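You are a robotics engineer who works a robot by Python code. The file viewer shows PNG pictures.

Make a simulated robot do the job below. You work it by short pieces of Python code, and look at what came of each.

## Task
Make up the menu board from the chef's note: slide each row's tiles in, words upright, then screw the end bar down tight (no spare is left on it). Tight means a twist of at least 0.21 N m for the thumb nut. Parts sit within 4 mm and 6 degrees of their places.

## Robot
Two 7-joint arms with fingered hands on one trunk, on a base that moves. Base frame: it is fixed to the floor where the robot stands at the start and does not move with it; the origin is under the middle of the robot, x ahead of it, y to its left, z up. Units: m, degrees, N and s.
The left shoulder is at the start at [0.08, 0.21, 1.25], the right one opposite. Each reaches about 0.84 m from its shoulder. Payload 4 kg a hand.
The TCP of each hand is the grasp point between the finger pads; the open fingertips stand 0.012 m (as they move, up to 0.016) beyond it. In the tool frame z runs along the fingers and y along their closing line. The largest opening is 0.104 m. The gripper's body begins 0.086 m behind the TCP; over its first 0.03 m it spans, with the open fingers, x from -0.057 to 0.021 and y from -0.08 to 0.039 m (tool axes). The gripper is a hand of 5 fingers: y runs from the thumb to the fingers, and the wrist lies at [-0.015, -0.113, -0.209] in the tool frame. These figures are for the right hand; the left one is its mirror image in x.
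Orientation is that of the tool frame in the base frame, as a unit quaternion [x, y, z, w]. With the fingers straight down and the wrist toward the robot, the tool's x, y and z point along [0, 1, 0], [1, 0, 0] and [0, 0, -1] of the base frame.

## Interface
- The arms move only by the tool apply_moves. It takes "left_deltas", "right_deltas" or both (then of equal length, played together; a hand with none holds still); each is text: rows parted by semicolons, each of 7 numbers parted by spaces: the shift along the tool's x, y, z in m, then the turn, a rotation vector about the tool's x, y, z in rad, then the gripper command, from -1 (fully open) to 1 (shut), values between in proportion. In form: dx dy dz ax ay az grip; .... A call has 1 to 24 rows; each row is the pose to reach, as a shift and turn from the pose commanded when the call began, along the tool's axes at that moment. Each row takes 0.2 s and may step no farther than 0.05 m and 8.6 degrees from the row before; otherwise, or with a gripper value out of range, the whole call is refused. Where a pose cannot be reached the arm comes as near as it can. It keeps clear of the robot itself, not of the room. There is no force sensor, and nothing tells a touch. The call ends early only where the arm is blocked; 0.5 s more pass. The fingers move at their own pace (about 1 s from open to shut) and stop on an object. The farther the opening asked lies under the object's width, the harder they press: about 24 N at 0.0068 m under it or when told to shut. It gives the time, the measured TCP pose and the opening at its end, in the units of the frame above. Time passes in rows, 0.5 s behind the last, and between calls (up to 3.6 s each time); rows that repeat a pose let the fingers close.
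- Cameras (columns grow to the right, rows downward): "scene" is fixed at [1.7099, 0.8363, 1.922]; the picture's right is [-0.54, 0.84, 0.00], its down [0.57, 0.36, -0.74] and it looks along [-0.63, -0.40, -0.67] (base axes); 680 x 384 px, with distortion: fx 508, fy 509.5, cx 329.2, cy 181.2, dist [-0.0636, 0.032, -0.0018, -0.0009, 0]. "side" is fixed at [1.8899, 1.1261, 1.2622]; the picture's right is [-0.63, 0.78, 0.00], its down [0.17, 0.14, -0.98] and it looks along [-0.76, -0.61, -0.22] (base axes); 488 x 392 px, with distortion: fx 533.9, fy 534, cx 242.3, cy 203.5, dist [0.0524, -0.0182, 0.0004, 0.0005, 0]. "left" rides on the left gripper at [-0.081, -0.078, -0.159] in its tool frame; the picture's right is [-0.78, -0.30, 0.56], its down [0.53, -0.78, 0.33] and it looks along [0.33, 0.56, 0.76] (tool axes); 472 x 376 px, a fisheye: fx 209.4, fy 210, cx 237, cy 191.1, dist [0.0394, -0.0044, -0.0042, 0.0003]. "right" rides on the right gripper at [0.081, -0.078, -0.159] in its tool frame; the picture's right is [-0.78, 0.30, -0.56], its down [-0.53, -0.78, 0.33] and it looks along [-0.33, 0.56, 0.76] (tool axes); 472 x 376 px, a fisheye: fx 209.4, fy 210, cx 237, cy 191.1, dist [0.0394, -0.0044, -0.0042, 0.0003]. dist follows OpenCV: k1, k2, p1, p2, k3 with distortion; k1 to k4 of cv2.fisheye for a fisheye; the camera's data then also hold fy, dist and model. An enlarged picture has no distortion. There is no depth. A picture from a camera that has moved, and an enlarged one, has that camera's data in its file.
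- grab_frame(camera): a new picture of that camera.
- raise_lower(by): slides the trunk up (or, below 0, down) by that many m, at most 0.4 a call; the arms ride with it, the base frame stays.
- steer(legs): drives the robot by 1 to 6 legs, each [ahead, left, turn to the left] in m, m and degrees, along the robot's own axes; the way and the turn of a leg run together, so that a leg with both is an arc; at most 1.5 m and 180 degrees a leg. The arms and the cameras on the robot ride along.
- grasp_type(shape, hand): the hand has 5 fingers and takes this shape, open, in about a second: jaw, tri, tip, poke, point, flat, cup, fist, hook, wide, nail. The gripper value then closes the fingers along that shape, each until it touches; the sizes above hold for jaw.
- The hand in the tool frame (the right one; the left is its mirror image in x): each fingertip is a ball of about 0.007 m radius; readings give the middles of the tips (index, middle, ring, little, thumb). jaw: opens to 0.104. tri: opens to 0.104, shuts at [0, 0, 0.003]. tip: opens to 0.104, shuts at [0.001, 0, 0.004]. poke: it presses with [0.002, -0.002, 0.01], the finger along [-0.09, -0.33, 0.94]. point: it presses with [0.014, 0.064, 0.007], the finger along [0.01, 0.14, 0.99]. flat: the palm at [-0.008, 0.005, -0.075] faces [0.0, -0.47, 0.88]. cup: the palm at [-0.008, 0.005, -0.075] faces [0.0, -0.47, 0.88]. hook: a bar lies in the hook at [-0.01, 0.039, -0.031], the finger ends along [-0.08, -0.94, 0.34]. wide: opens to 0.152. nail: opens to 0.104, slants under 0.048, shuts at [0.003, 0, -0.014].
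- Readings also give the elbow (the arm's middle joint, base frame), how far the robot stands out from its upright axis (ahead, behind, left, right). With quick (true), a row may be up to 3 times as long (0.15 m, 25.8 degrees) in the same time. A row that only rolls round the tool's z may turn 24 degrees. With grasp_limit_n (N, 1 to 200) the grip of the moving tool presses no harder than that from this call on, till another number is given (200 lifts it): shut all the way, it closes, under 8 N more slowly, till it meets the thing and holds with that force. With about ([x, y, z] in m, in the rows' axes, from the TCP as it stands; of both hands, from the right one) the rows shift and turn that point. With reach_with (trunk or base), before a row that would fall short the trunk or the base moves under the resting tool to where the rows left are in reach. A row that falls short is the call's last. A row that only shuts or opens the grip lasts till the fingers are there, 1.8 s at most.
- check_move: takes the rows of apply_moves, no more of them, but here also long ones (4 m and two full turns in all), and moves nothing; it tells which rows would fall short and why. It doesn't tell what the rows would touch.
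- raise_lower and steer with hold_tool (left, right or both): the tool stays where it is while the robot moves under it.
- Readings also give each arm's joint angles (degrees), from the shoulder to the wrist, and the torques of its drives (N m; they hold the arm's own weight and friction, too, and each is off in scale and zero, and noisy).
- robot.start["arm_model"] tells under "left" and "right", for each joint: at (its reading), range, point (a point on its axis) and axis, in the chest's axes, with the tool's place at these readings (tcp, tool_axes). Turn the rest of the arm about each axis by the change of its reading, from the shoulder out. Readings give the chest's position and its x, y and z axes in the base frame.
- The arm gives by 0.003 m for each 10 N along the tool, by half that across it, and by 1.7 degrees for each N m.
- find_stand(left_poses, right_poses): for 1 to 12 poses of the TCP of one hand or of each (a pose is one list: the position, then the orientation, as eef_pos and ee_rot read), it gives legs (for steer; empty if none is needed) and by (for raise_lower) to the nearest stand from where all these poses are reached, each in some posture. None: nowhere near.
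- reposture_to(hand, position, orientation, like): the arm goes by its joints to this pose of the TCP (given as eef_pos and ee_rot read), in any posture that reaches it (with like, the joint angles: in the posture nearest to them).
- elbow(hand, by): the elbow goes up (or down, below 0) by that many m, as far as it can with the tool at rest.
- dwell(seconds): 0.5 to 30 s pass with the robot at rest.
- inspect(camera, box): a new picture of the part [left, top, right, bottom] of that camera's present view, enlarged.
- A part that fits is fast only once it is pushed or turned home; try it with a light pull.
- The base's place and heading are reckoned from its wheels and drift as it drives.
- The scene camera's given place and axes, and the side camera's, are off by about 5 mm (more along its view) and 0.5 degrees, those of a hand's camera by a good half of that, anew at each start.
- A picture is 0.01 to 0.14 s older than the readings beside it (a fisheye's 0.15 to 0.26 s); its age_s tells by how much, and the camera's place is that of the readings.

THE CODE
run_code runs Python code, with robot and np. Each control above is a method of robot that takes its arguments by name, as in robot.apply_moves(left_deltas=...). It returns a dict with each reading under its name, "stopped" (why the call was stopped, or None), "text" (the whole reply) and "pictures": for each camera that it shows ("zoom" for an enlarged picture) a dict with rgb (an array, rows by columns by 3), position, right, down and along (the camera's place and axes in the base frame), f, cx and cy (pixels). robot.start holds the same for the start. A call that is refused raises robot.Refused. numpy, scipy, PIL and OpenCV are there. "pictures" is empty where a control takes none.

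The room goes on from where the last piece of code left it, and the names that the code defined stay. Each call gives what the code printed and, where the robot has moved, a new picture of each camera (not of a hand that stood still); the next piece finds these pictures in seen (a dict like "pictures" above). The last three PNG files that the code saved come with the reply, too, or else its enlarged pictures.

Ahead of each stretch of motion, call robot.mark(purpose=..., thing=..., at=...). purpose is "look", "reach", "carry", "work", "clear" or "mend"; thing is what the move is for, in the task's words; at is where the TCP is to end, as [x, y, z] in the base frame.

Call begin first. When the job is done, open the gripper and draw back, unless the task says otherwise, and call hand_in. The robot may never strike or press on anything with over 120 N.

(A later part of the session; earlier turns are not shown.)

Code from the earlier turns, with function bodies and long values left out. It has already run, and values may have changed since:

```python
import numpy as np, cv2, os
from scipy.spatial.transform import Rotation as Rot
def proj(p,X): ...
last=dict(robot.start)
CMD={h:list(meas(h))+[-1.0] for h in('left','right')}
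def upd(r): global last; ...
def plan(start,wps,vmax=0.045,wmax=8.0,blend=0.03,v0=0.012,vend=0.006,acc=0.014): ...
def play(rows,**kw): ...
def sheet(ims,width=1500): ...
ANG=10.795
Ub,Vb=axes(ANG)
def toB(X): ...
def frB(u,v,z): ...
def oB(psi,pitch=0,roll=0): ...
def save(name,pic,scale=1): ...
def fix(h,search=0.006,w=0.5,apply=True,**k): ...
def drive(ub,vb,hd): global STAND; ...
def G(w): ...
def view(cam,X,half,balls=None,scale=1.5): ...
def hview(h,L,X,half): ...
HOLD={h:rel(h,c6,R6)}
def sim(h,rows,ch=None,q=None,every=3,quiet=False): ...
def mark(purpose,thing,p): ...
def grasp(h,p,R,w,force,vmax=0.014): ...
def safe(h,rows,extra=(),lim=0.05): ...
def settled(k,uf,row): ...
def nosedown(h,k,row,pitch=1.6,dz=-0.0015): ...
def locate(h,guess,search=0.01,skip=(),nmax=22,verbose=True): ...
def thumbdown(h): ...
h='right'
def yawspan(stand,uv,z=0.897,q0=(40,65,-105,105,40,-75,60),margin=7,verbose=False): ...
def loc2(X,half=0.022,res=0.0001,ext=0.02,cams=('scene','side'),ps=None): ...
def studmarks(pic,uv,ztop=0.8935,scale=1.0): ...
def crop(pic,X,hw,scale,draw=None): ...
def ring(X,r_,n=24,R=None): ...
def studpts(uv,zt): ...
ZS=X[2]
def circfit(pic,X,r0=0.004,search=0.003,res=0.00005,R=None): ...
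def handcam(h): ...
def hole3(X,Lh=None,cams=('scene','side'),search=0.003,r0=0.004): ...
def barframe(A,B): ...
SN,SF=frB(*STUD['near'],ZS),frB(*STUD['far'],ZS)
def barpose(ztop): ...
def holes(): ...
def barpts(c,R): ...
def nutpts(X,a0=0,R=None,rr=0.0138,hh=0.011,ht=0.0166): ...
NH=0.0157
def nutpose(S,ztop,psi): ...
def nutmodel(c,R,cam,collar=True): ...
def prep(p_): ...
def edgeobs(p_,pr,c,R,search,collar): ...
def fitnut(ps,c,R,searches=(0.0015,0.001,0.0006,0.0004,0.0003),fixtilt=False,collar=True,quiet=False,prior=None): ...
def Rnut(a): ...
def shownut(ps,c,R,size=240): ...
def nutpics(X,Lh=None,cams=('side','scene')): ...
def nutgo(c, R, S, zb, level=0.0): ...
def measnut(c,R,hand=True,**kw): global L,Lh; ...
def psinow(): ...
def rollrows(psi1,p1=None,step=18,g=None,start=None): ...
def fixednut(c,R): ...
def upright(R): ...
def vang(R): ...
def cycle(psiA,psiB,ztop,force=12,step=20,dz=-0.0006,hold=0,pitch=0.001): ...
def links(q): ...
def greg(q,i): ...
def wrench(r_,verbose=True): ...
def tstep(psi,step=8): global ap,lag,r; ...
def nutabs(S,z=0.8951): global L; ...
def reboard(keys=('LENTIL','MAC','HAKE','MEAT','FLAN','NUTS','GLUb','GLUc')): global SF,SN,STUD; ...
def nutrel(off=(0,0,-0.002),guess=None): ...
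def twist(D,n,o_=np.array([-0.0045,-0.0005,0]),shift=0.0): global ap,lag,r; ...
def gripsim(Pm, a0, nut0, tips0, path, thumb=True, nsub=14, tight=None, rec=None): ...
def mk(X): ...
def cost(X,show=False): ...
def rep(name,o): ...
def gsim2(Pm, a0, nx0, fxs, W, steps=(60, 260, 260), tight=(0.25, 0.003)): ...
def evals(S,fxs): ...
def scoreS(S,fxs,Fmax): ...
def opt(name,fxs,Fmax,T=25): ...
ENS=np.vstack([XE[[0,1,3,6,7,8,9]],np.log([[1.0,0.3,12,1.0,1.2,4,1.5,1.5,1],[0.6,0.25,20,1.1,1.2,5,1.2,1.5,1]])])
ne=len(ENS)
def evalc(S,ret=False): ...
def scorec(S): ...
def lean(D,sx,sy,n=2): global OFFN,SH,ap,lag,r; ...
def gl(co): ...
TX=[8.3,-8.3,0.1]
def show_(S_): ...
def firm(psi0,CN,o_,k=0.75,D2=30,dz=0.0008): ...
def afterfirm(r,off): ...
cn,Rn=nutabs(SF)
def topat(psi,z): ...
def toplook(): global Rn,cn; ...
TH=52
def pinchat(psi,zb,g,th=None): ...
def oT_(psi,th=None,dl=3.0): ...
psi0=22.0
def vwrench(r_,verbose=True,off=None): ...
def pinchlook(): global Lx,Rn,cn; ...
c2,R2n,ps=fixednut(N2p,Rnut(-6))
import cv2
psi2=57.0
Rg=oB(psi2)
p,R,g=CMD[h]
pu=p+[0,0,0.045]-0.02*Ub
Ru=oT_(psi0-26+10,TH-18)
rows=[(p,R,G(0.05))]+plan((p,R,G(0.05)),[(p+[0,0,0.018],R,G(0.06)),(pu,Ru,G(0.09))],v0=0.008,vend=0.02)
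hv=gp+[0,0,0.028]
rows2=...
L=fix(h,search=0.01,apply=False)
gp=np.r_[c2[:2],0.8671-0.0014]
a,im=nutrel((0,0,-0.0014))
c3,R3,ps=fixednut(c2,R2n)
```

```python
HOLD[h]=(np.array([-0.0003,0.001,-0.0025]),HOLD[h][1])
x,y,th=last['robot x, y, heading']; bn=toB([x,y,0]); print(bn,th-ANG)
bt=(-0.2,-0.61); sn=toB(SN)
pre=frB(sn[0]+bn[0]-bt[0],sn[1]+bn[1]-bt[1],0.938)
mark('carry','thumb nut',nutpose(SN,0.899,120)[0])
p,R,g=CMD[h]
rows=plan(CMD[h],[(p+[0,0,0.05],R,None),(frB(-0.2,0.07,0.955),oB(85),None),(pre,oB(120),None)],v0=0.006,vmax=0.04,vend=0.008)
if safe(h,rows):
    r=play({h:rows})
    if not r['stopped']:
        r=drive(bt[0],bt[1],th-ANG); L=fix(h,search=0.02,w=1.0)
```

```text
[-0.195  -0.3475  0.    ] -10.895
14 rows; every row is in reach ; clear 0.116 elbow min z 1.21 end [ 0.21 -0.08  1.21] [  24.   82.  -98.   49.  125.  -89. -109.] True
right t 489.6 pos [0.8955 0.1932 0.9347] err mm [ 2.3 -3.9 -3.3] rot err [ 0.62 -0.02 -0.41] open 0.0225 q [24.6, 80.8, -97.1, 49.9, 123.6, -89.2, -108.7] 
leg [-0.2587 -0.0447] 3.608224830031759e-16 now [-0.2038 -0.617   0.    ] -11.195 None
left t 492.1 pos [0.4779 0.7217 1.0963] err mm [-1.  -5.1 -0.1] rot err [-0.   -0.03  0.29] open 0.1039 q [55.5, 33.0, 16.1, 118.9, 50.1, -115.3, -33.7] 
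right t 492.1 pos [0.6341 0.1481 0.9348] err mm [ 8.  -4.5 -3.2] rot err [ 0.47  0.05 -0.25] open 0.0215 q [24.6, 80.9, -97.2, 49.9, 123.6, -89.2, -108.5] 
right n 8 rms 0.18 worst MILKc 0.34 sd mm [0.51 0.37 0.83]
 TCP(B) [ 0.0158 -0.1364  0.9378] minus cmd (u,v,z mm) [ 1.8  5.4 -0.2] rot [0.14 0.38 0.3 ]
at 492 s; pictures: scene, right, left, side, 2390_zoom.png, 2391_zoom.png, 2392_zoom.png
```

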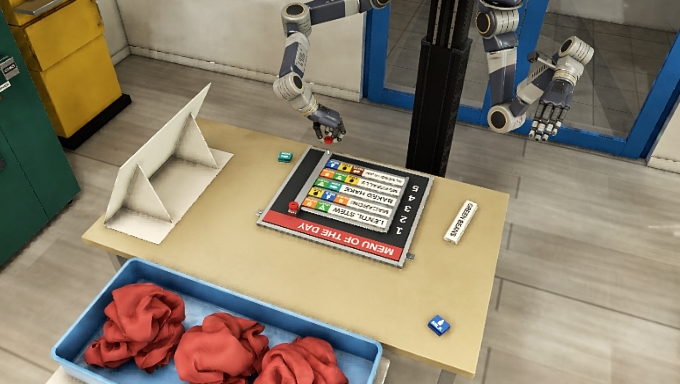

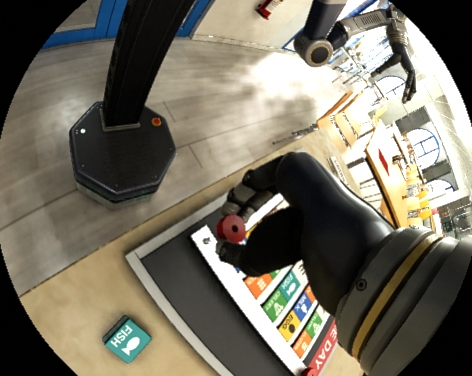

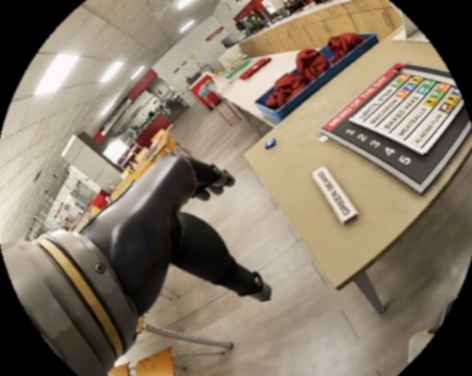

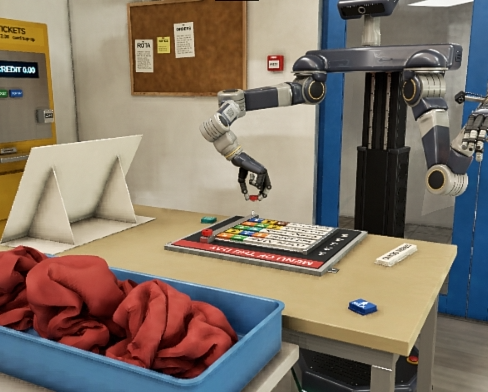

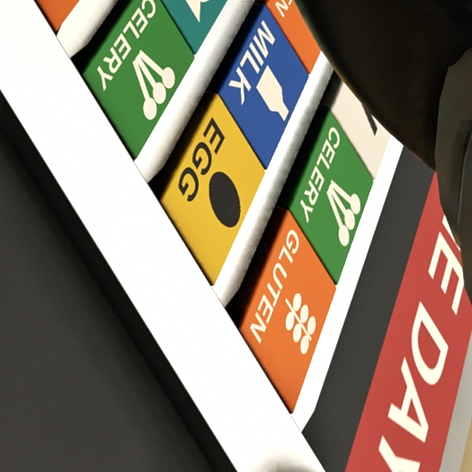

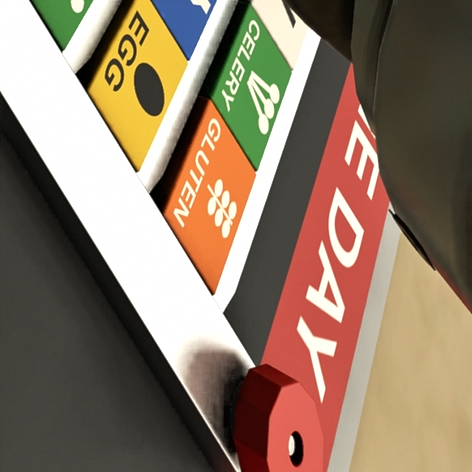

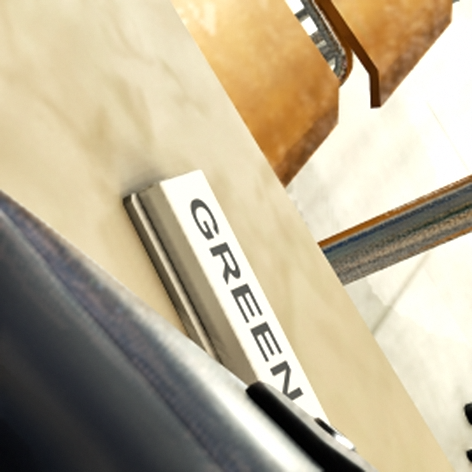

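```python
c=CMD[h][0]+CMD[h][1].apply(HOLD[h][0]); L=fix(h,apply=False); ps=nutpics(c,L); best=None
for a in(0,9,18,27):
    f=fitnut(ps,c,Rnut(a),searches=(0.003,0.002,0.0015,0.001,0.0006,0.0004),quiet=True)
    if best is None or f[2]>best[2]: best=f
c,Rn2,_=fitnut(ps,best[0],best[1],searches=(0.0006,0.0004,0.0003))
print('in tool',CMD[h][1].inv().apply(c-CMD[h][0]))
ims_=shownut(ps,c,Rn2,160)
Lh=handcam(h)
vs=[view('side',SN-[0,0,0.004],0.02),view('scene',SN-[0,0,0.004],0.025),hview(h,L,SN-[0,0,0.004],20)]
for v_ in vs:
    im=v_['rgb'].copy()
    for z_,r_ in((0,0.0021),(-0.0143,0.003)):
        for a in np.arange(0,360,20):
            x_,y_=proj(v_,(SN+[r_*np.cos(np.radians(a)),r_*np.sin(np.radians(a)),z_])[None])[0]; cv2.circle(im,(int(round(x_)),int(round(y_))),1,(255,0,255),-1)
    ims_.append(im)
save('p',sheet(ims_))
```

```text
right n 8 rms 0.17 worst EGGa 0.31 sd mm [0.45 0.32 0.71]
 TCP(B) [ 0.0158 -0.1364  0.9378] minus cmd (u,v,z mm) [ 0. -0.  0.] rot [ 0.01 -0.    0.01]
 nut top [ 0.0141 -0.1349  0.9389] axis lean (u,v deg) [-0.6  1.2] vertex at 18.3 bottom [ 0.0143 -0.1352  0.9232] inl 153/240
in tool [-0.0021  0.0007 -0.0011]
at 492 s; pictures: p_140.png
```

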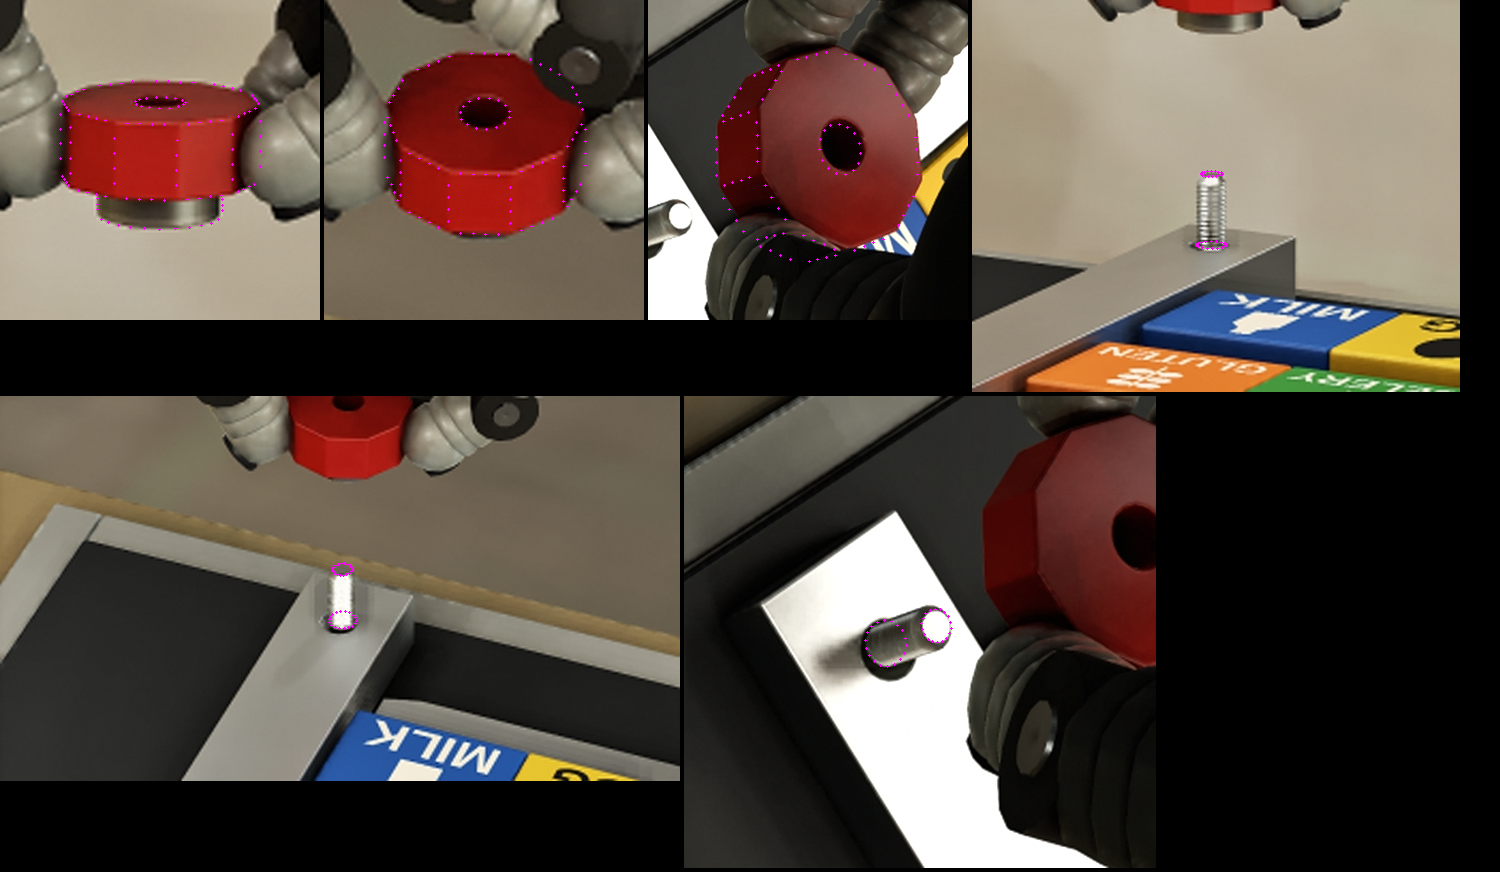

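```python
pg,Rg=nutgo(c,Rn2,SN,ZS+0.002,level=0.8)
p,R,g=CMD[h]; rows=plan(CMD[h],[(pg,Rg,None)],vmax=0.012,vend=0.002,acc=0.008)
dR=Rg*R.inv(); cg=pg+dR.apply(c-p); Rg_n=dR*Rn2
r=play({h:rows+[rows[-1]]*2})
c,Rn2=measnut(cg,Rg_n); print(toB(SN)); wrench(r)
```

```text
right t 493.1 pos [0.6342 0.1463 0.9079] err mm [ 0.9 -4.7 -2.1] rot err [-0.04  0.08 -0.45] open 0.0215 q [24.3, 77.7, -97.2, 48.2, 121.5, -87.2, -111.2] 
right n 5 rms 0.14 worst EGGa 0.22 sd mm [0.65 0.77 0.88]
 TCP(B) [ 0.0174 -0.1349  0.91  ] minus cmd (u,v,z mm) [ 0.6  0.1 -0. ] rot [-0.08  0.03 -0.01]
 nut top [ 0.0153 -0.1336  0.9115] axis lean (u,v deg) [0.  0.3] vertex at 18.8 bottom [ 0.0153 -0.1337  0.8958] inl 199/257
[ 0.0153 -0.1336  0.8935]
t 493.1 F [ 0.1 -0.1 -0.3] Mxy [0.02 0.01] Mz 0.01 +- 0.06 resid [ 0.05  0.17  0.08  0.11 -0.05 -0.01  0.02]
at 493 s; pictures: scene, right, side, p_141.png
```

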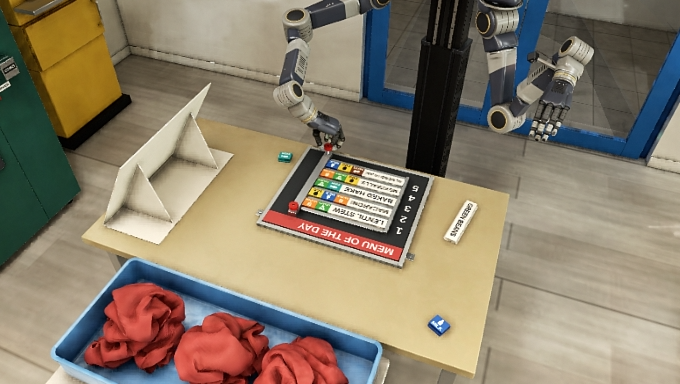

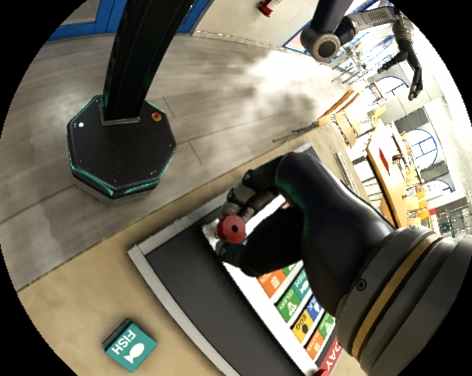

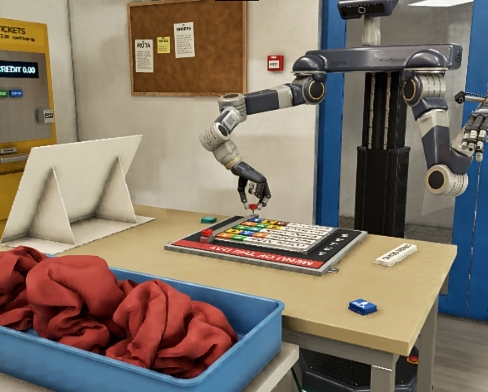

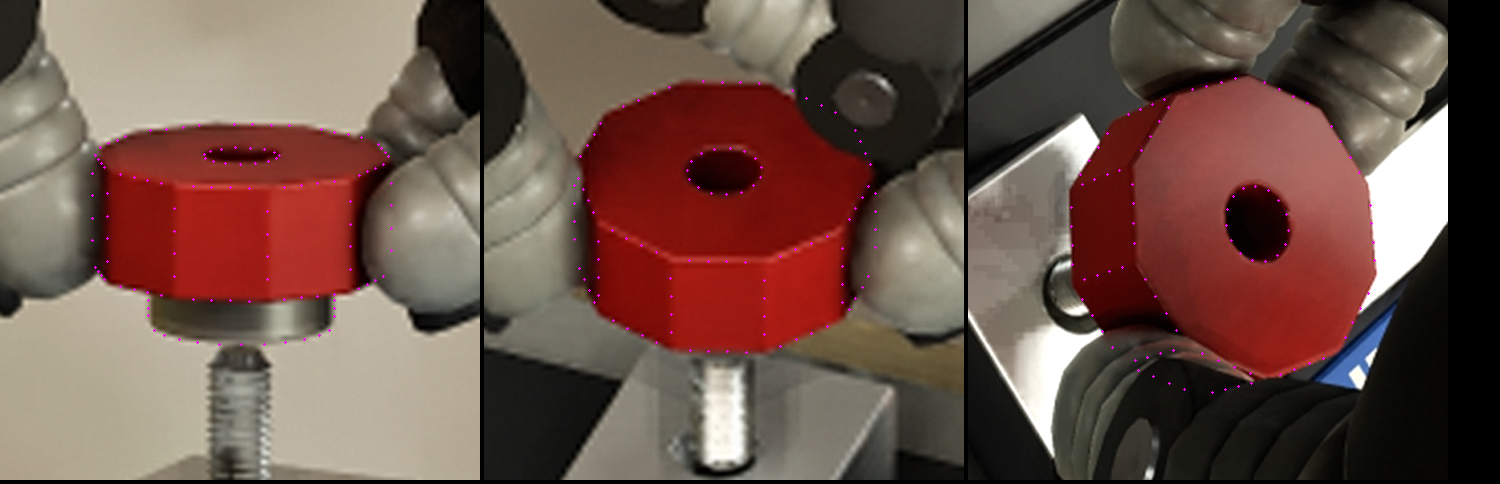

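```python
p,R,g=CMD[h]; zb=(c-Rn2.apply([0,0,1])*NH)[2]; D_=zb-0.8822
rows=[(p-[0,0,D_*t],R,g) for t in(0.15,0.32,0.55,0.78,0.93,1.0)]
r=play({h:rows}); wrench(r)
c,Rn2=measnut(c-[0,0,D_-0.001],Rn2); print('in tool',CMD[h][1].inv().apply(c-CMD[h][0]))
```

```text
right t 494.8 pos [0.634  0.1463 0.8944] err mm [ 0.7 -4.7 -2. ] rot err [-0.04  0.08 -0.41] open 0.0215 q [23.6, 76.1, -97.2, 46.5, 120.7, -86.8, -112.5] 
t 494.8 F [-0.5 -1.1  2.9] Mxy [0.01 0.02] Mz -0.02 +- 0.06 resid [ 0.05 -0.75 -0.57 -0.65 -0.51  0.3  -0.06]
right n 3 rms 0.17 worst EGGa 0.26 sd mm [0.89 1.54 1.63]
 TCP(B) [ 0.0169 -0.134   0.8959] minus cmd (u,v,z mm) [ 0.   1.1 -0.6] rot [-0.    0.   -0.05]
 nut top [ 0.0153 -0.133   0.8991] axis lean (u,v deg) [-0.4  0.6] vertex at 19.8 bottom [ 0.0154 -0.1331  0.8834] inl 188/254
in tool [-0.0027  0.0004 -0.0026]
at 495 s; pictures: scene, right, side, p_142.png
```

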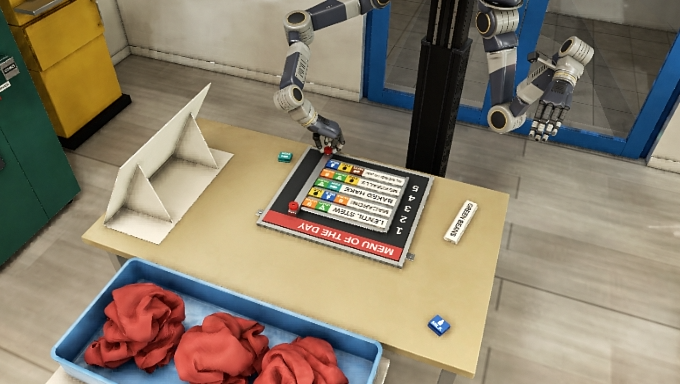

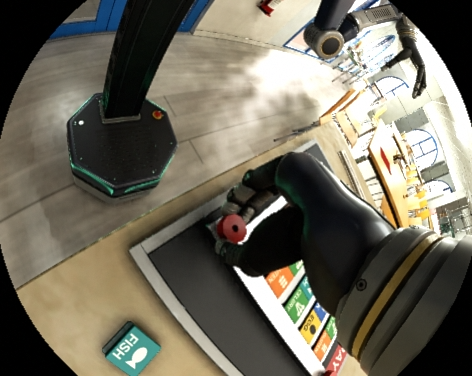

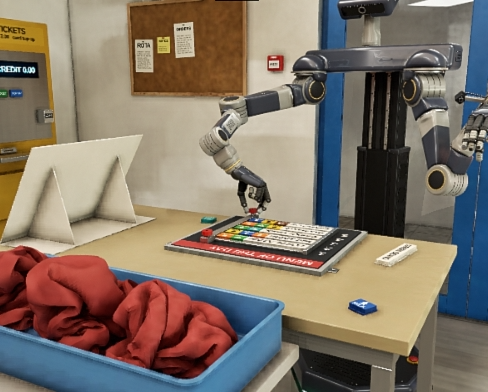

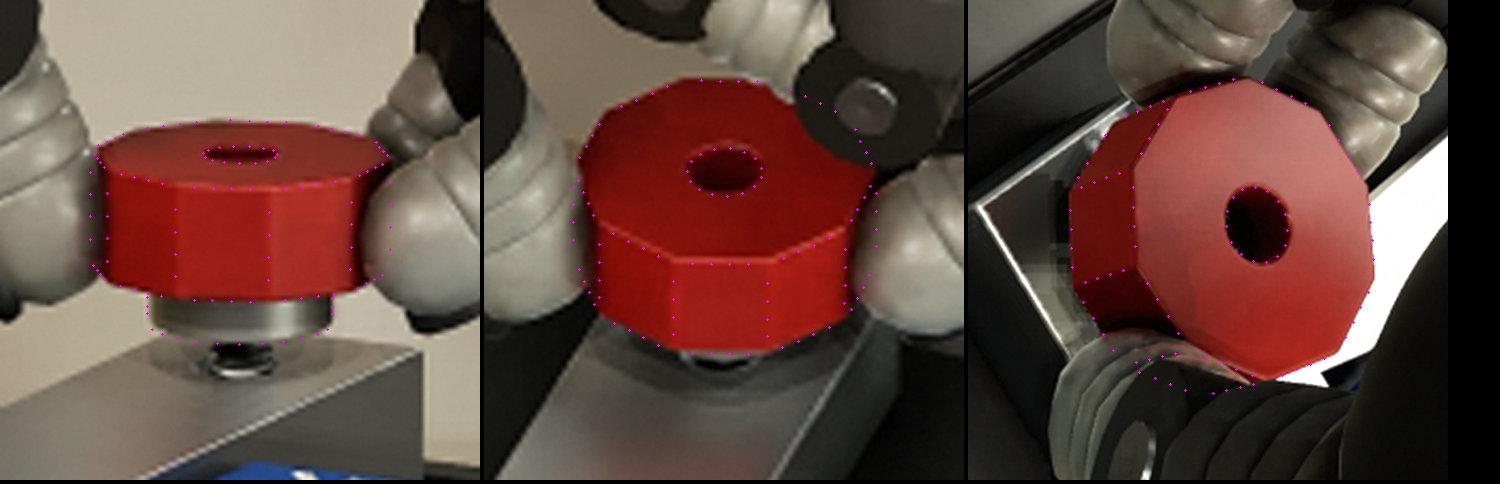

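```python
p,R,g=CMD[h]; ax0=p+R.apply([-0.0022,0.0009,0]); CN=np.r_[ax0[:2],0]; print(toB(ax0))
mark('work','thumb nut',np.r_[SN[:2],0.894])
n=12; w_=np.ones(n); w_[0]=w_[-1]=0.5; ts=np.cumsum(w_)/w_.sum()
rows=[]
for t in ts:
    Q_=Rot.from_euler('z',-216*t,degrees=True); rows.append((ax0+Q_.apply(p-ax0)+[0,0,0.0001*t],Q_*R,g))
print(safe(h,rows) if False else '', [ (x_[2].round(),x_[3]) for x_ in sim(h,rows,quiet=True)][-1])
r=play({h:rows},quick=True); wrench(r)
c,Rn2=measnut(c-[0,0,0.0006],Rn2); print('in tool',CMD[h][1].inv().apply(c-CMD[h][0]),psinow())
```

```text
[ 0.015  -0.1336  0.8965]
 (array([   9.,   69.,  -90.,   65.,   49., -112.,  139.]), True)
right t 498.5 pos [0.6389 0.1504 0.8943] err mm [ 2.4 -3.8 -2.2] rot err [ 0.19 -0.35 -0.33] open 0.0209 q [8.7, 73.1, -95.3, 65.4, 55.3, -109.1, 142.4] 
t 498.5 F [ 4.5 -1.3  0.7] Mxy [-0.   -0.03] Mz 0.13 +- 0.06 resid [-0.5   0.9   0.71 -0.82 -0.59  0.85  0.21]
right n 8 rms 0.25 worst CELa 0.41 sd mm [0.75 0.4  0.36]
 TCP(B) [ 0.0143 -0.1301  0.8968] minus cmd (u,v,z mm) [0.  1.2 0.3] rot [-0.17 -0.13  5.71]
 nut top [ 0.0155 -0.1337  0.8983] axis lean (u,v deg) [-0.3  0.4] vertex at 25.7 bottom [ 0.0156 -0.1338  0.8826] inl 148/232
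in tool [-0.0023  0.0015 -0.0017] -95.9907270946964
at 498 s; pictures: scene, right, side, p_143.png
```

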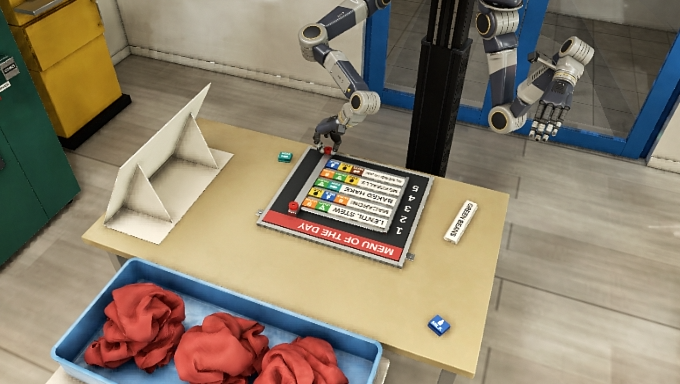

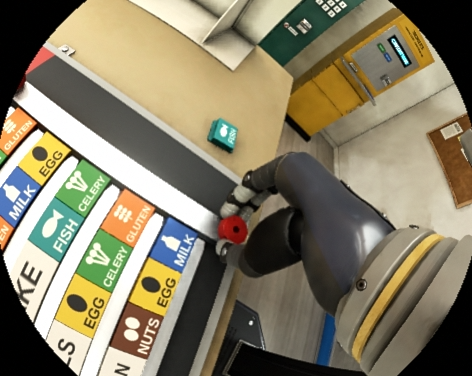

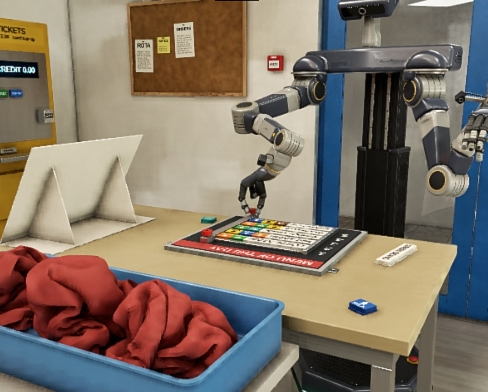

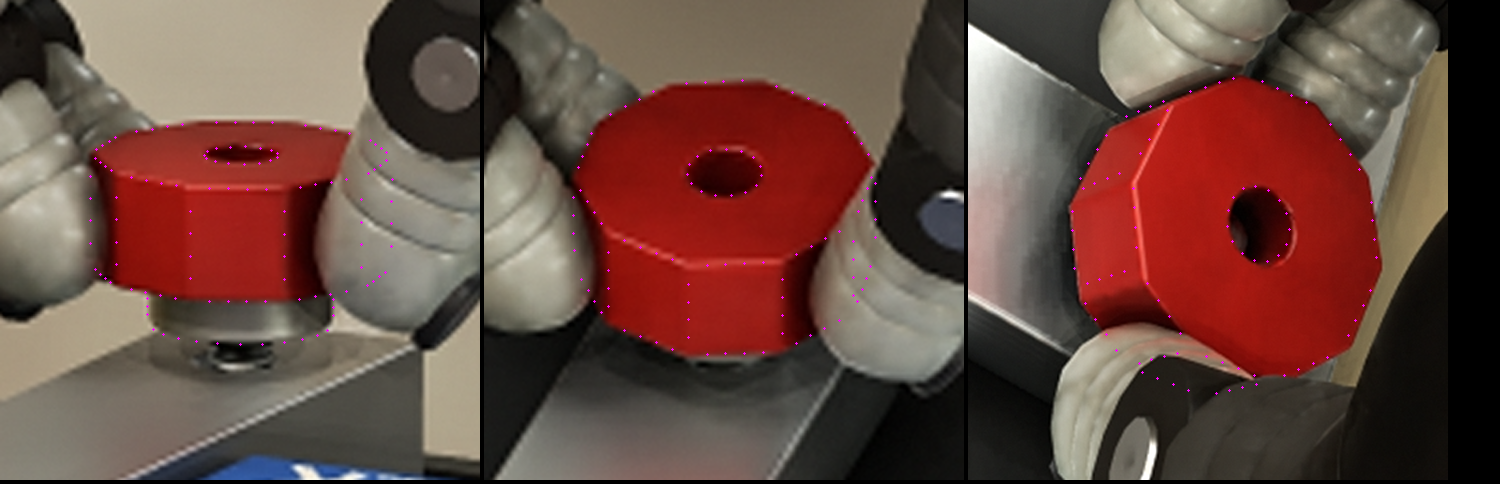

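```python
CN[:2]=CN[:2]-0.0004*Vb[:2]
TURN=[216.0]; ztop=0.8984
def cycle2(psiA,psiB,ztop,force=12,dz=-0.0014,hold=0):
    p,R,g=CMD[h]; pa=np.r_[CN[:2],ztop+dz]; go_=G(0.042); gc=G(0.012) if force<20 else 1.0
    rows=[(p,R,go_)]; rows+=rollrows(psiA,pa,step=22,start=rows[0]); rows+=[(pa,oB(psiA),gc)]
    q_=np.linalg.norm(p[:2]-pa[:2])>1e-5
    r=play({h:rows},grasp_limit_n=force,**({'quick':True} if q_ else {}))
    if r['stopped'] or psiB is None: return r
    r2=rollrows(psiB,pa-[0,0,0.001*(psiA-psiB)/360],step=22)
    r=play({h:r2+[r2[-1]]*hold}); TURN.append(psiA-psiB); print('  tips',r['right_fingertips'][:2],r['right_fingertips'][4]); wrench(r); return r
r=cycle2(138,-96,ztop,hold=1); ztop-=0.00065
c,Rn2=measnut(np.r_[SN[:2],ztop],Rot.from_euler('z',-234-6,degrees=True)*Rn2,fixtilt=True); print('in tool',CMD[h][1].inv().apply(c-CMD[h][0]),sum(TURN))
```

```text
right t 504.5 pos [0.6367 0.1488 0.8945] err mm [ 2.8 -4.2 -2.5] rot err [ 0.04  0.16 -0.54] open 0.0243 q [14.4, 76.5, -96.9, 36.0, 117.1, -97.4, -127.7] 
right t 507.8 pos [0.6344 0.1493 0.893 ] err mm [ 0.5 -3.7 -3.3] rot err [-0.1  -0.23  0.02] open 0.0235 q [9.9, 66.9, -87.5, 67.9, 44.5, -113.0, 140.2] 
  tips [[0.0086, 0.0165, 0.0039], [-0.0089, 0.016, 0.0026]] [0.0009, -0.0181, 0.0017]
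t 507.8 F [ 4.4 -1.2 -1.2] Mxy [-0.04  0.  ] Mz 0.09 +- 0.06 resid [-0.68  1.79  0.77 -0.32 -0.77  0.68  0.22]
too few [] ['CELc', 'GLUc', 'EGGc', 'FISHa', 'CELa', 'NUTS', 'EGGa', 'FISHb']
 nut top [ 0.0155 -0.1327  0.8978] axis lean (u,v deg) [0.  0.9] vertex at 8.1 bottom [ 0.0155 -0.133   0.8821] inl 141/179
in tool [ 0.0013  0.0003 -0.0015] 450.0
at 508 s; pictures: scene, right, side, p_144.png
```

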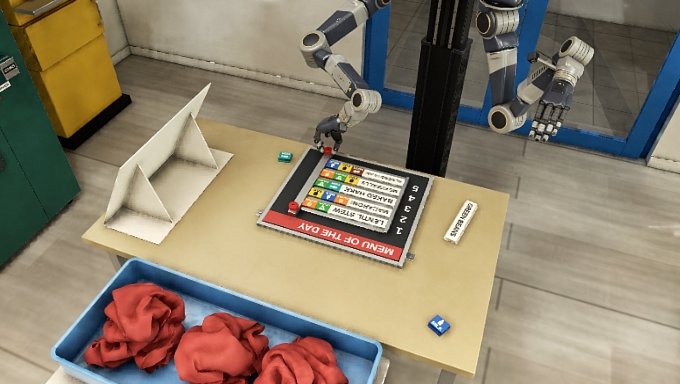

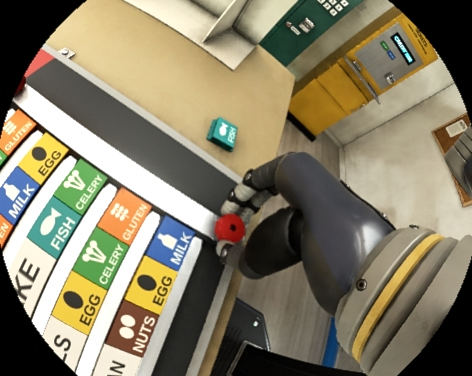

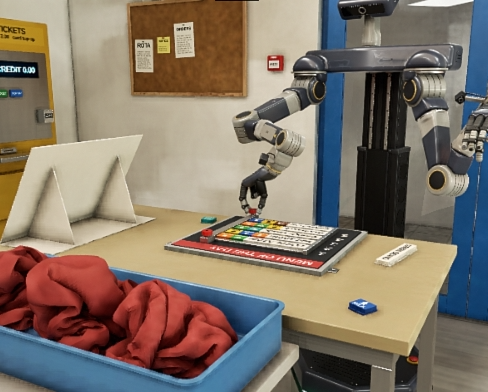

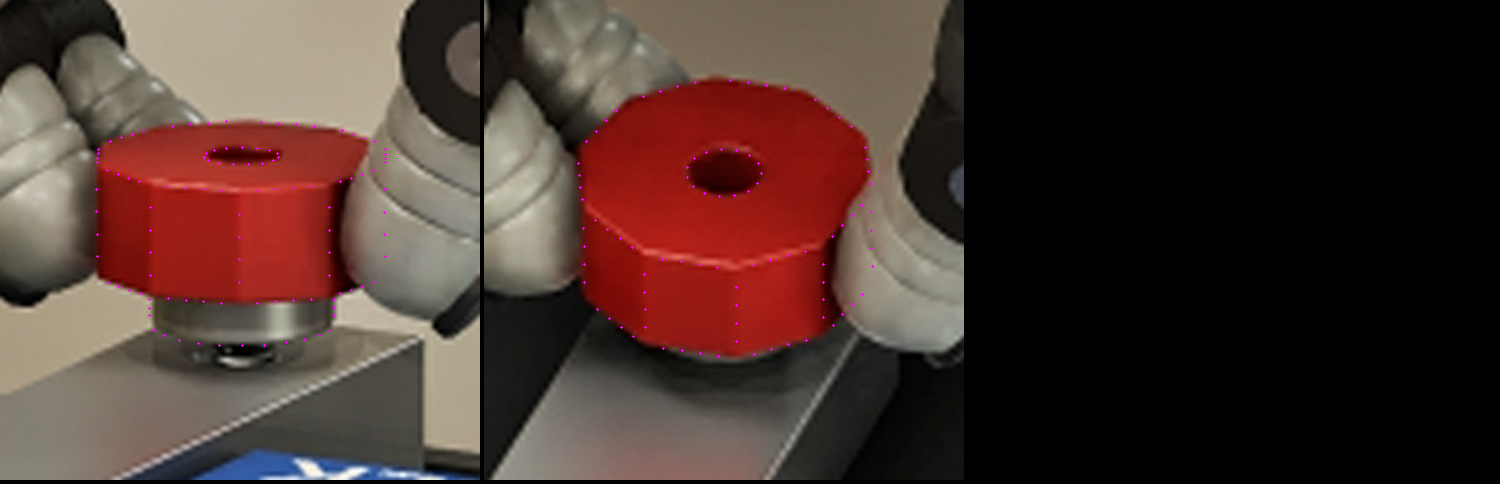

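```python
for k in range(4):
    r=cycle2(138,-96,ztop); ztop-=0.00065
    if r['stopped']: break
    c,Rn2,ps=fixednut(np.r_[SN[:2],ztop],Rot.from_euler('z',-234+3,degrees=True)*Rn2); print('   turned',sum(TURN),'expected top %.4f'%ztop)
    if abs(c[2]-ztop)>0.0007: break
save('p',sheet(shownut(ps,c,Rn2)))
```

```text
right t 513.4 pos [0.6368 0.1488 0.8926] err mm [ 2.9 -4.2 -3.8] rot err [ 0.    0.   -0.64] open 0.0239 q [14.2, 75.8, -95.3, 35.3, 115.5, -98.1, -127.8] 
right t 516.9 pos [0.6361 0.1493 0.8928] err mm [ 2.2 -3.7 -2.9] rot err [-0.11 -0.12 -0.09] open 0.0227 q [9.8, 69.1, -90.8, 67.4, 48.6, -111.3, 141.9] 
  tips [[0.0092, 0.0172, 0.0029], [-0.0085, 0.0169, 0.0035]] [-0.0006, -0.0176, 0.0028]
t 516.9 F [0.4 0.6 0.8] Mxy [-0.02  0.01] Mz 0.05 +- 0.06 resid [ 0.21 -0.27 -0.17 -0.29 -0.11 -0.    0.06]
 nut top [ 0.0154 -0.1327  0.8972] axis lean (u,v deg) [-0.4  0.5] vertex at 30.6 bottom [ 0.0156 -0.1328  0.8815] inl 125/175
   turned 684.0 expected top 0.8971
right t 522.8 pos [0.6366 0.1484 0.8923] err mm [ 2.7 -4.6 -3.4] rot err [ 0.16 -0.04 -0.64] open 0.0211 q [14.4, 76.8, -97.8, 36.0, 117.9, -97.2, -128.0] 
right t 526.1 pos [0.6368 0.149  0.8917] err mm [ 2.9 -4.  -3.3] rot err [ 0.    0.   -0.32] open 0.0193 q [9.7, 67.2, -87.8, 67.2, 45.2, -112.7, 140.4] 
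  tips [[0.0096, 0.0157, 0.0036], [-0.008, 0.0167, 0.0045]] [0.0004, -0.019, 0.0023]
t 526.1 F [-0.9 -1.8  0.5] Mxy [ 0.01 -0.02] Mz 0.11 +- 0.06 resid [-0.75 -0.08  0.04  0.28  0.48  0.16  0.01]
 nut top [ 0.0155 -0.1327  0.8966] axis lean (u,v deg) [0.2 0.8] vertex at 18.8 bottom [ 0.0154 -0.1329  0.8809] inl 126/171
   turned 918.0 expected top 0.8964
right t 532.0 pos [0.6359 0.1486 0.892 ] err mm [ 2.  -4.4 -3. ] rot err [ 0.1   0.06 -0.39] open 0.0211 q [14.1, 75.5, -94.8, 35.2, 114.8, -98.3, -128.0] 
right t 535.5 pos [0.6343 0.1487 0.8925] err mm [ 0.4 -4.3 -1.9] rot err [ 0.11  0.12 -0.67] open 0.0196 q [9.4, 64.5, -84.0, 66.8, 40.7, -114.1, 138.7] 
  tips [[0.0096, 0.0157, 0.0036], [-0.0101, 0.0169, 0.0024]] [0.0003, -0.0182, 0.0028]
t 535.5 F [-0.8  0.7  2.2] Mxy [ 0.02 -0.02] Mz 0.04 +- 0.06 resid [ 0.37 -1.2  -0.34 -0.42  0.26 -0.07 -0.02]
 nut top [ 0.0154 -0.1326  0.896 ] axis lean (u,v deg) [-0.5  0.6] vertex at 0.2 bottom [ 0.0155 -0.1328  0.8803] inl 128/172
   turned 1152.0 expected top 0.8958
right t 541.6 pos [0.6345 0.1484 0.892 ] err mm [ 0.6 -4.6 -2.4] rot err [ 0.3   0.17 -0.64] open 0.0218 q [14.0, 75.8, -95.7, 35.1, 116.0, -98.0, -128.1] 
right t 544.9 pos [0.6341 0.1501 0.89  ] err mm [ 0.2 -2.9 -3.7] rot err [ 0.13 -0.45 -0.32] open 0.0211 q [9.8, 64.2, -84.1, 67.6, 40.1, -114.0, 138.7] 
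  tips [[0.009, 0.0168, 0.0037], [-0.009, 0.0161, 0.0024]] [0.0007, -0.0178, 0.0018]
t 544.9 F [ 0.2 -0.3 -0.2] Mxy [ 0.01 -0.04] Mz -0.03 +- 0.06 resid [-0.27  0.07  0.24 -0.18  0.03  0.06 -0.05]
 nut top [ 0.0155 -0.1327  0.8953] axis lean (u,v deg) [0.1 0.5] vertex at 23.2 bottom [ 0.0155 -0.1328  0.8796] inl 127/174
   turned 1386.0 expected top 0.8951
at 545 s; pictures: scene, side, p_145.png
```

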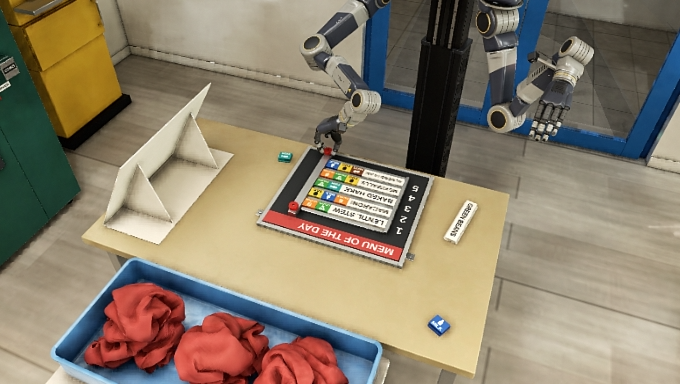

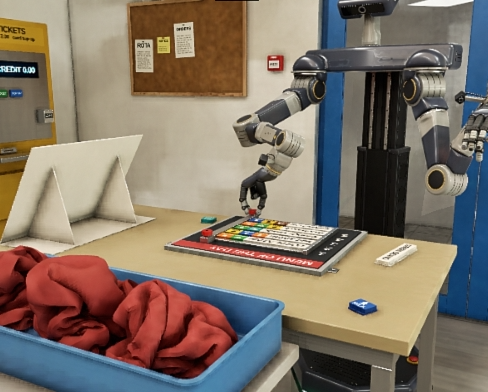

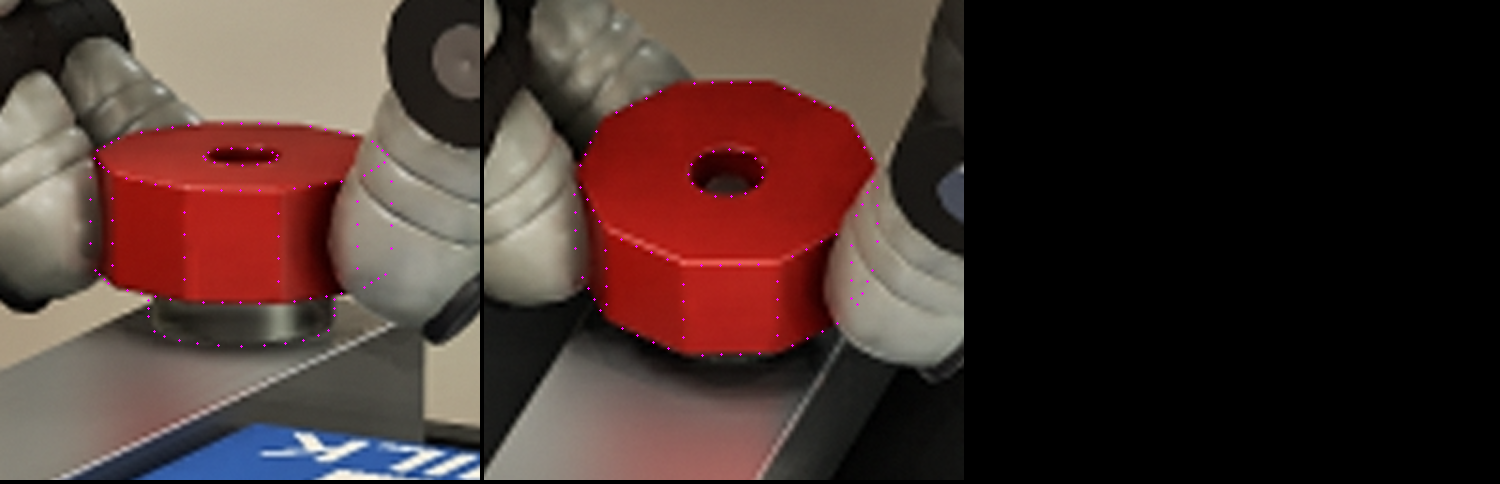

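```python
A0s=np.arange(0,36,4.0)
for D_ in(60,80,100):
    Pm=mk(np.tile(ENS,(len(A0s),1))); a0=np.repeat(A0s,ne); z=np.zeros(len(a0))
    W=np.stack([np.c_[z,z,z],np.c_[z+D_/2,z,z],np.c_[z+D_,z,z]],1)
    adv,pk,Fm,off=[x_.reshape(len(A0s),ne) for x_ in gsim2(Pm,a0,z,TX,W,steps=(5,D_*4,D_*4),tight=(0.1,0.003))]
    print('turn',D_)
    for i,a in enumerate(A0s): print('  a0',a,'adv',adv[i].round(),'off',off[i].round())
```

```text
turn 60
  a0 0.0 adv [31. 29. 33. 27. 22. 24. 26. 27. 23.] off [27. 28. 25. 33. 37. 35. 34. 33. 37.]
  a0 4.0 adv [30. 29. 32. 26. 22. 24. 25. 26. 22.] off [27. 27. 25. 33. 37. 35. 34. 33. 37.]
  a0 8.0 adv [26. 25. 30. 25. 14. 22. 24. 22. 19.] off [24. 25. 24. 34. 39. 36. 33. 29. 34.]
  a0 12.0 adv [24. 24. 26. 24. 11. 15. 23. 22. 13.] off [21. 21. 20. 34. 43. 40. 31. 26. 36.]
  a0 16.0 adv [24. 22. 26. 20. 13. 16. 20. 21. 14.] off [22. 23. 21. 36. 42. 39. 34. 28. 39.]
  a0 20.0 adv [25. 24. 27. 22. 16. 18. 22. 22. 16.] off [23. 24. 22. 35. 40. 38. 36. 31. 40.]
  a0 24.0 adv [28. 27. 30. 23. 19. 21. 24. 24. 19.] off [24. 24. 23. 34. 38. 37. 35. 33. 39.]
  a0 28.0 adv [30. 30. 32. 25. 20. 22. 25. 25. 20.] off [25. 25. 23. 34. 38. 36. 35. 34. 38.]
  a0 32.0 adv [32. 30. 34. 26. 21. 23. 26. 26. 22.] off [26. 27. 25. 33. 37. 35. 34. 33. 38.]
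turn 80
  a0 0.0 adv [41. 36. 42. 40. 35. 37. 37. 41. 35.] off [31. 31. 28. 38. 42. 40. 39. 38. 43.]
  a0 4.0 adv [36. 32. 40. 40. 29. 34. 36. 34. 29.] off [28. 28. 27. 39. 43. 41. 39. 34. 41.]
  a0 8.0 adv [36. 33. 38. 38. 21. 26. 35. 35. 25.] off [24. 25. 24. 37. 50. 46. 34. 29. 39.]
  a0 12.0 adv [33. 32. 34. 32. 24. 27. 31. 34. 25.] off [24. 25. 23. 41. 49. 46. 37. 30. 43.]
  a0 16.0 adv [36. 35. 38. 34. 27. 29. 33. 34. 27.] off [26. 26. 24. 41. 47. 45. 40. 34. 44.]
  a0 20.0 adv [39. 37. 40. 36. 30. 32. 36. 36. 30.] off [26. 27. 25. 40. 45. 43. 41. 36. 46.]
  a0 24.0 adv [42. 39. 43. 37. 32. 34. 37. 38. 32.] off [27. 28. 26. 39. 44. 42. 41. 37. 44.]
  a0 28.0 adv [43. 38. 44. 38. 33. 35. 37. 39. 33.] off [29. 29. 27. 39. 44. 42. 41. 39. 44.]
  a0 32.0 adv [39. 37. 41. 39. 34. 36. 35. 40. 34.] off [30. 30. 28. 39. 43. 41. 40. 39. 43.]
turn 100
  a0 0.0 adv [43. 36. 43. 52. 38. 44. 49. 48. 43.] off [32. 31. 30. 43. 49. 46. 45. 40. 47.]
  a0 4.0 adv [40. 38. 42. 51. 33. 37. 47. 48. 34.] off [28. 28. 27. 41. 55. 51. 39. 34. 46.]
  a0 8.0 adv [43. 36. 44. 44. 34. 38. 41. 48. 36.] off [27. 27. 25. 43. 55. 52. 41. 32. 46.]
  a0 12.0 adv [41. 38. 42. 46. 38. 40. 44. 46. 38.] off [29. 29. 27. 46. 53. 51. 43. 36. 48.]
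  a0 16.0 adv [44. 39. 45. 48. 41. 43. 47. 48. 41.] off [30. 28. 28. 46. 52. 50. 46. 39. 49.]
  a0 20.0 adv [46. 39. 47. 50. 43. 46. 50. 50. 43.] off [30. 28. 29. 45. 50. 48. 47. 40. 51.]
  a0 24.0 adv [46. 40. 48. 51. 45. 47. 45. 51. 44.] off [30. 28. 30. 44. 49. 47. 47. 42. 50.]
  a0 28.0 adv [47. 38. 48. 52. 45. 48. 45. 53. 46.] off [32. 29. 30. 44. 49. 47. 46. 44. 50.]
  a0 32.0 adv [43. 37. 44. 51. 42. 49. 48. 54. 47.] off [33. 31. 32. 43. 47. 46. 45. 43. 48.]
at 545 s; pictures: none, as the robot has not moved
```

```python
r=cycle2(138,None,0.8951,force=40,dz=-0.002)
a,im=nutrel(); wrench(r); ims=[im]; ap=a; lag=0.0; psi0=138.0; A_START=a
r=play({h:rollrows(23,CMD[h][0]-[0,0,0.0002],step=22)+[]})
a,im=nutrel(); ims.append(im); wrench(r); c,Rn2,ps=fixednut(np.r_[SN[:2],0.895],Rnut(23+A_START+5)); save('p',sheet(ims+shownut(ps,c,Rn2,180)))
```

```text
right t 550.7 pos [0.6357 0.1483 0.8914] err mm [ 1.8 -4.7 -1.7] rot err [ 0.04  0.16 -0.39] open 0.0208 q [14.0, 75.6, -95.6, 35.2, 115.4, -97.8, -128.3] 
  psi 138.0 nut-in-hand angle 28.1 (inl 69) pos in tool [ 0.4 -1.5 -3.6] tips [[0.0095, 0.0157, 0.0038], [-0.009, 0.0161, 0.0024], [-0.0247, -0.0065, -0.0574]] [0.0001, -0.0193, 0.003]
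t 550.7 F [-0.6 -0.1 -0.7] Mxy [-0.01  0.02] Mz -0.03 +- 0.06 resid [-0.49 -0.07  0.49 -0.2   0.07 -0.   -0.03]
right t 553.1 pos [0.6338 0.1501 0.8908] err mm [-0.1 -2.9 -2.1] rot err [ 0.25 -0.26 -0.16] open 0.018 q [45.6, 80.9, -113.4, 94.6, 57.2, -33.8, 33.4] 
  psi 23.0 nut-in-hand angle 33.3 (inl 59) pos in tool [-1.5 -0.2 -3.5] tips [[0.008, 0.0146, 0.0043], [-0.0092, 0.0164, 0.004], [-0.0244, -0.0055, -0.0651]] [-0.0026, -0.0177, 0.003]
t 553.1 F [-0.2 -1.5  0.3] Mxy [ 0.05 -0.01] Mz 0.08 +- 0.07 resid [ 0.04 -0.63 -0.34 -0.23  0.16 -0.45  0.02]
 nut top [ 0.0174 -0.1331  0.8948] axis lean (u,v deg) [-0. -0.] vertex at 25.2 bottom [ 0.0174 -0.1331  0.8791] inl 21/34
at 553 s; pictures: scene, right, side, p_146.png
```

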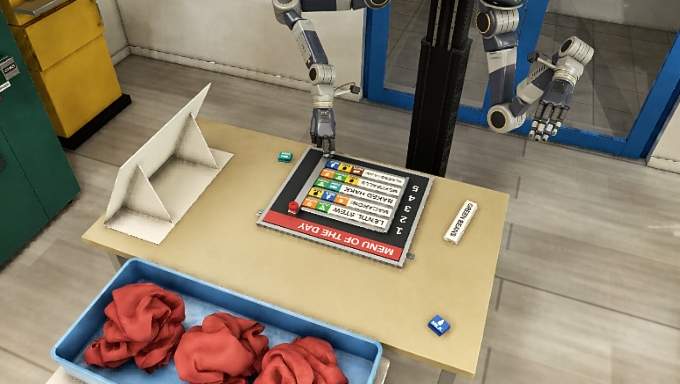

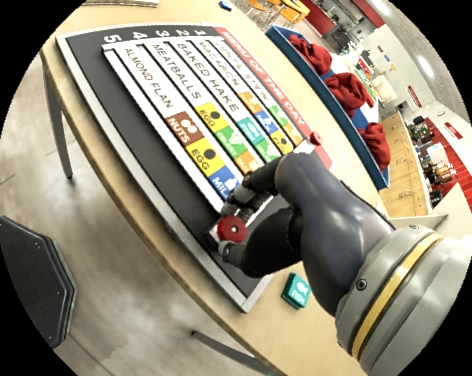

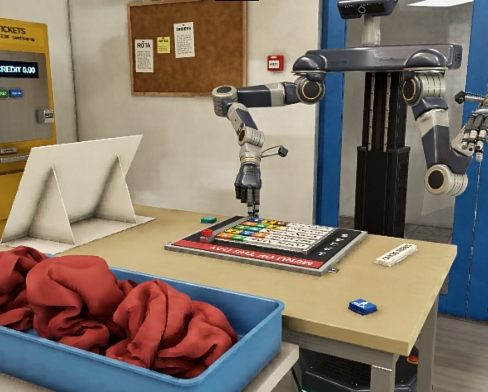

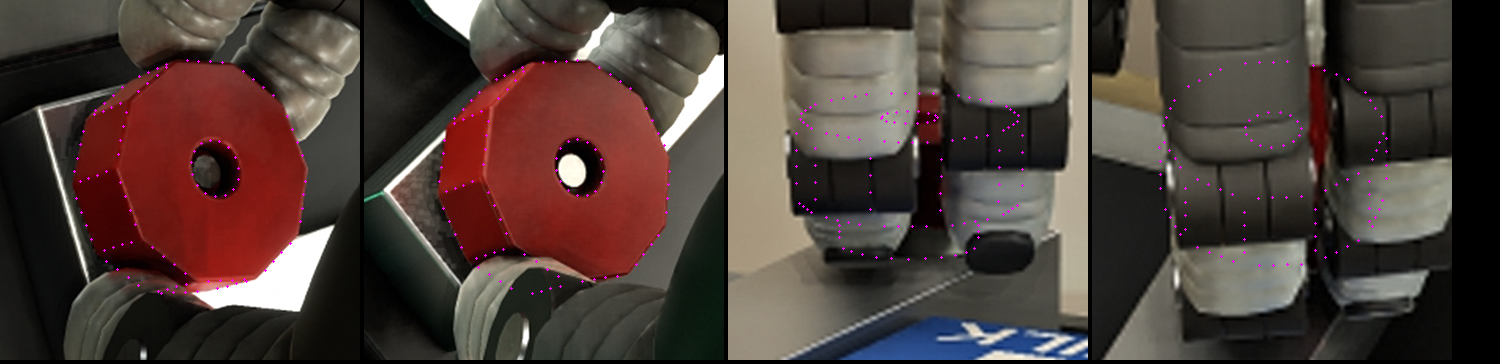

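```python
lag=5.2; ap=33.3
w=tstep(-17,step=21); save('p',sheet(ims[-2:]))
```

```text
right t 553.9 pos [0.6358 0.1502 0.8905] err mm [ 1.9 -2.8 -2.4] rot err [ 0.31 -0.34 -0.44] open 0.0171 q [39.7, 66.1, -102.1, 98.9, 27.5, -71.7, 78.2] 
  psi -17.0 nut-in-hand angle 5.6 (inl 59) pos in tool [-1.3  0.2 -3.3] tips [[0.008, 0.0146, 0.0043], [-0.0079, 0.0173, 0.0034], [-0.0244, -0.0055, -0.0651]] [-0.0047, -0.0168, 0.0018]
t 553.9 F [-2.3 -2.2 -1.4] Mxy [ 0.02 -0.03] Mz 0.27 +- 0.06 resid [ 0.54 -0.29 -0.01 -0.35  0.21 -0.8   0.09]
   lag 13.5 nut turned 141.5
at 554 s; pictures: scene, right, side, p_147.png
```

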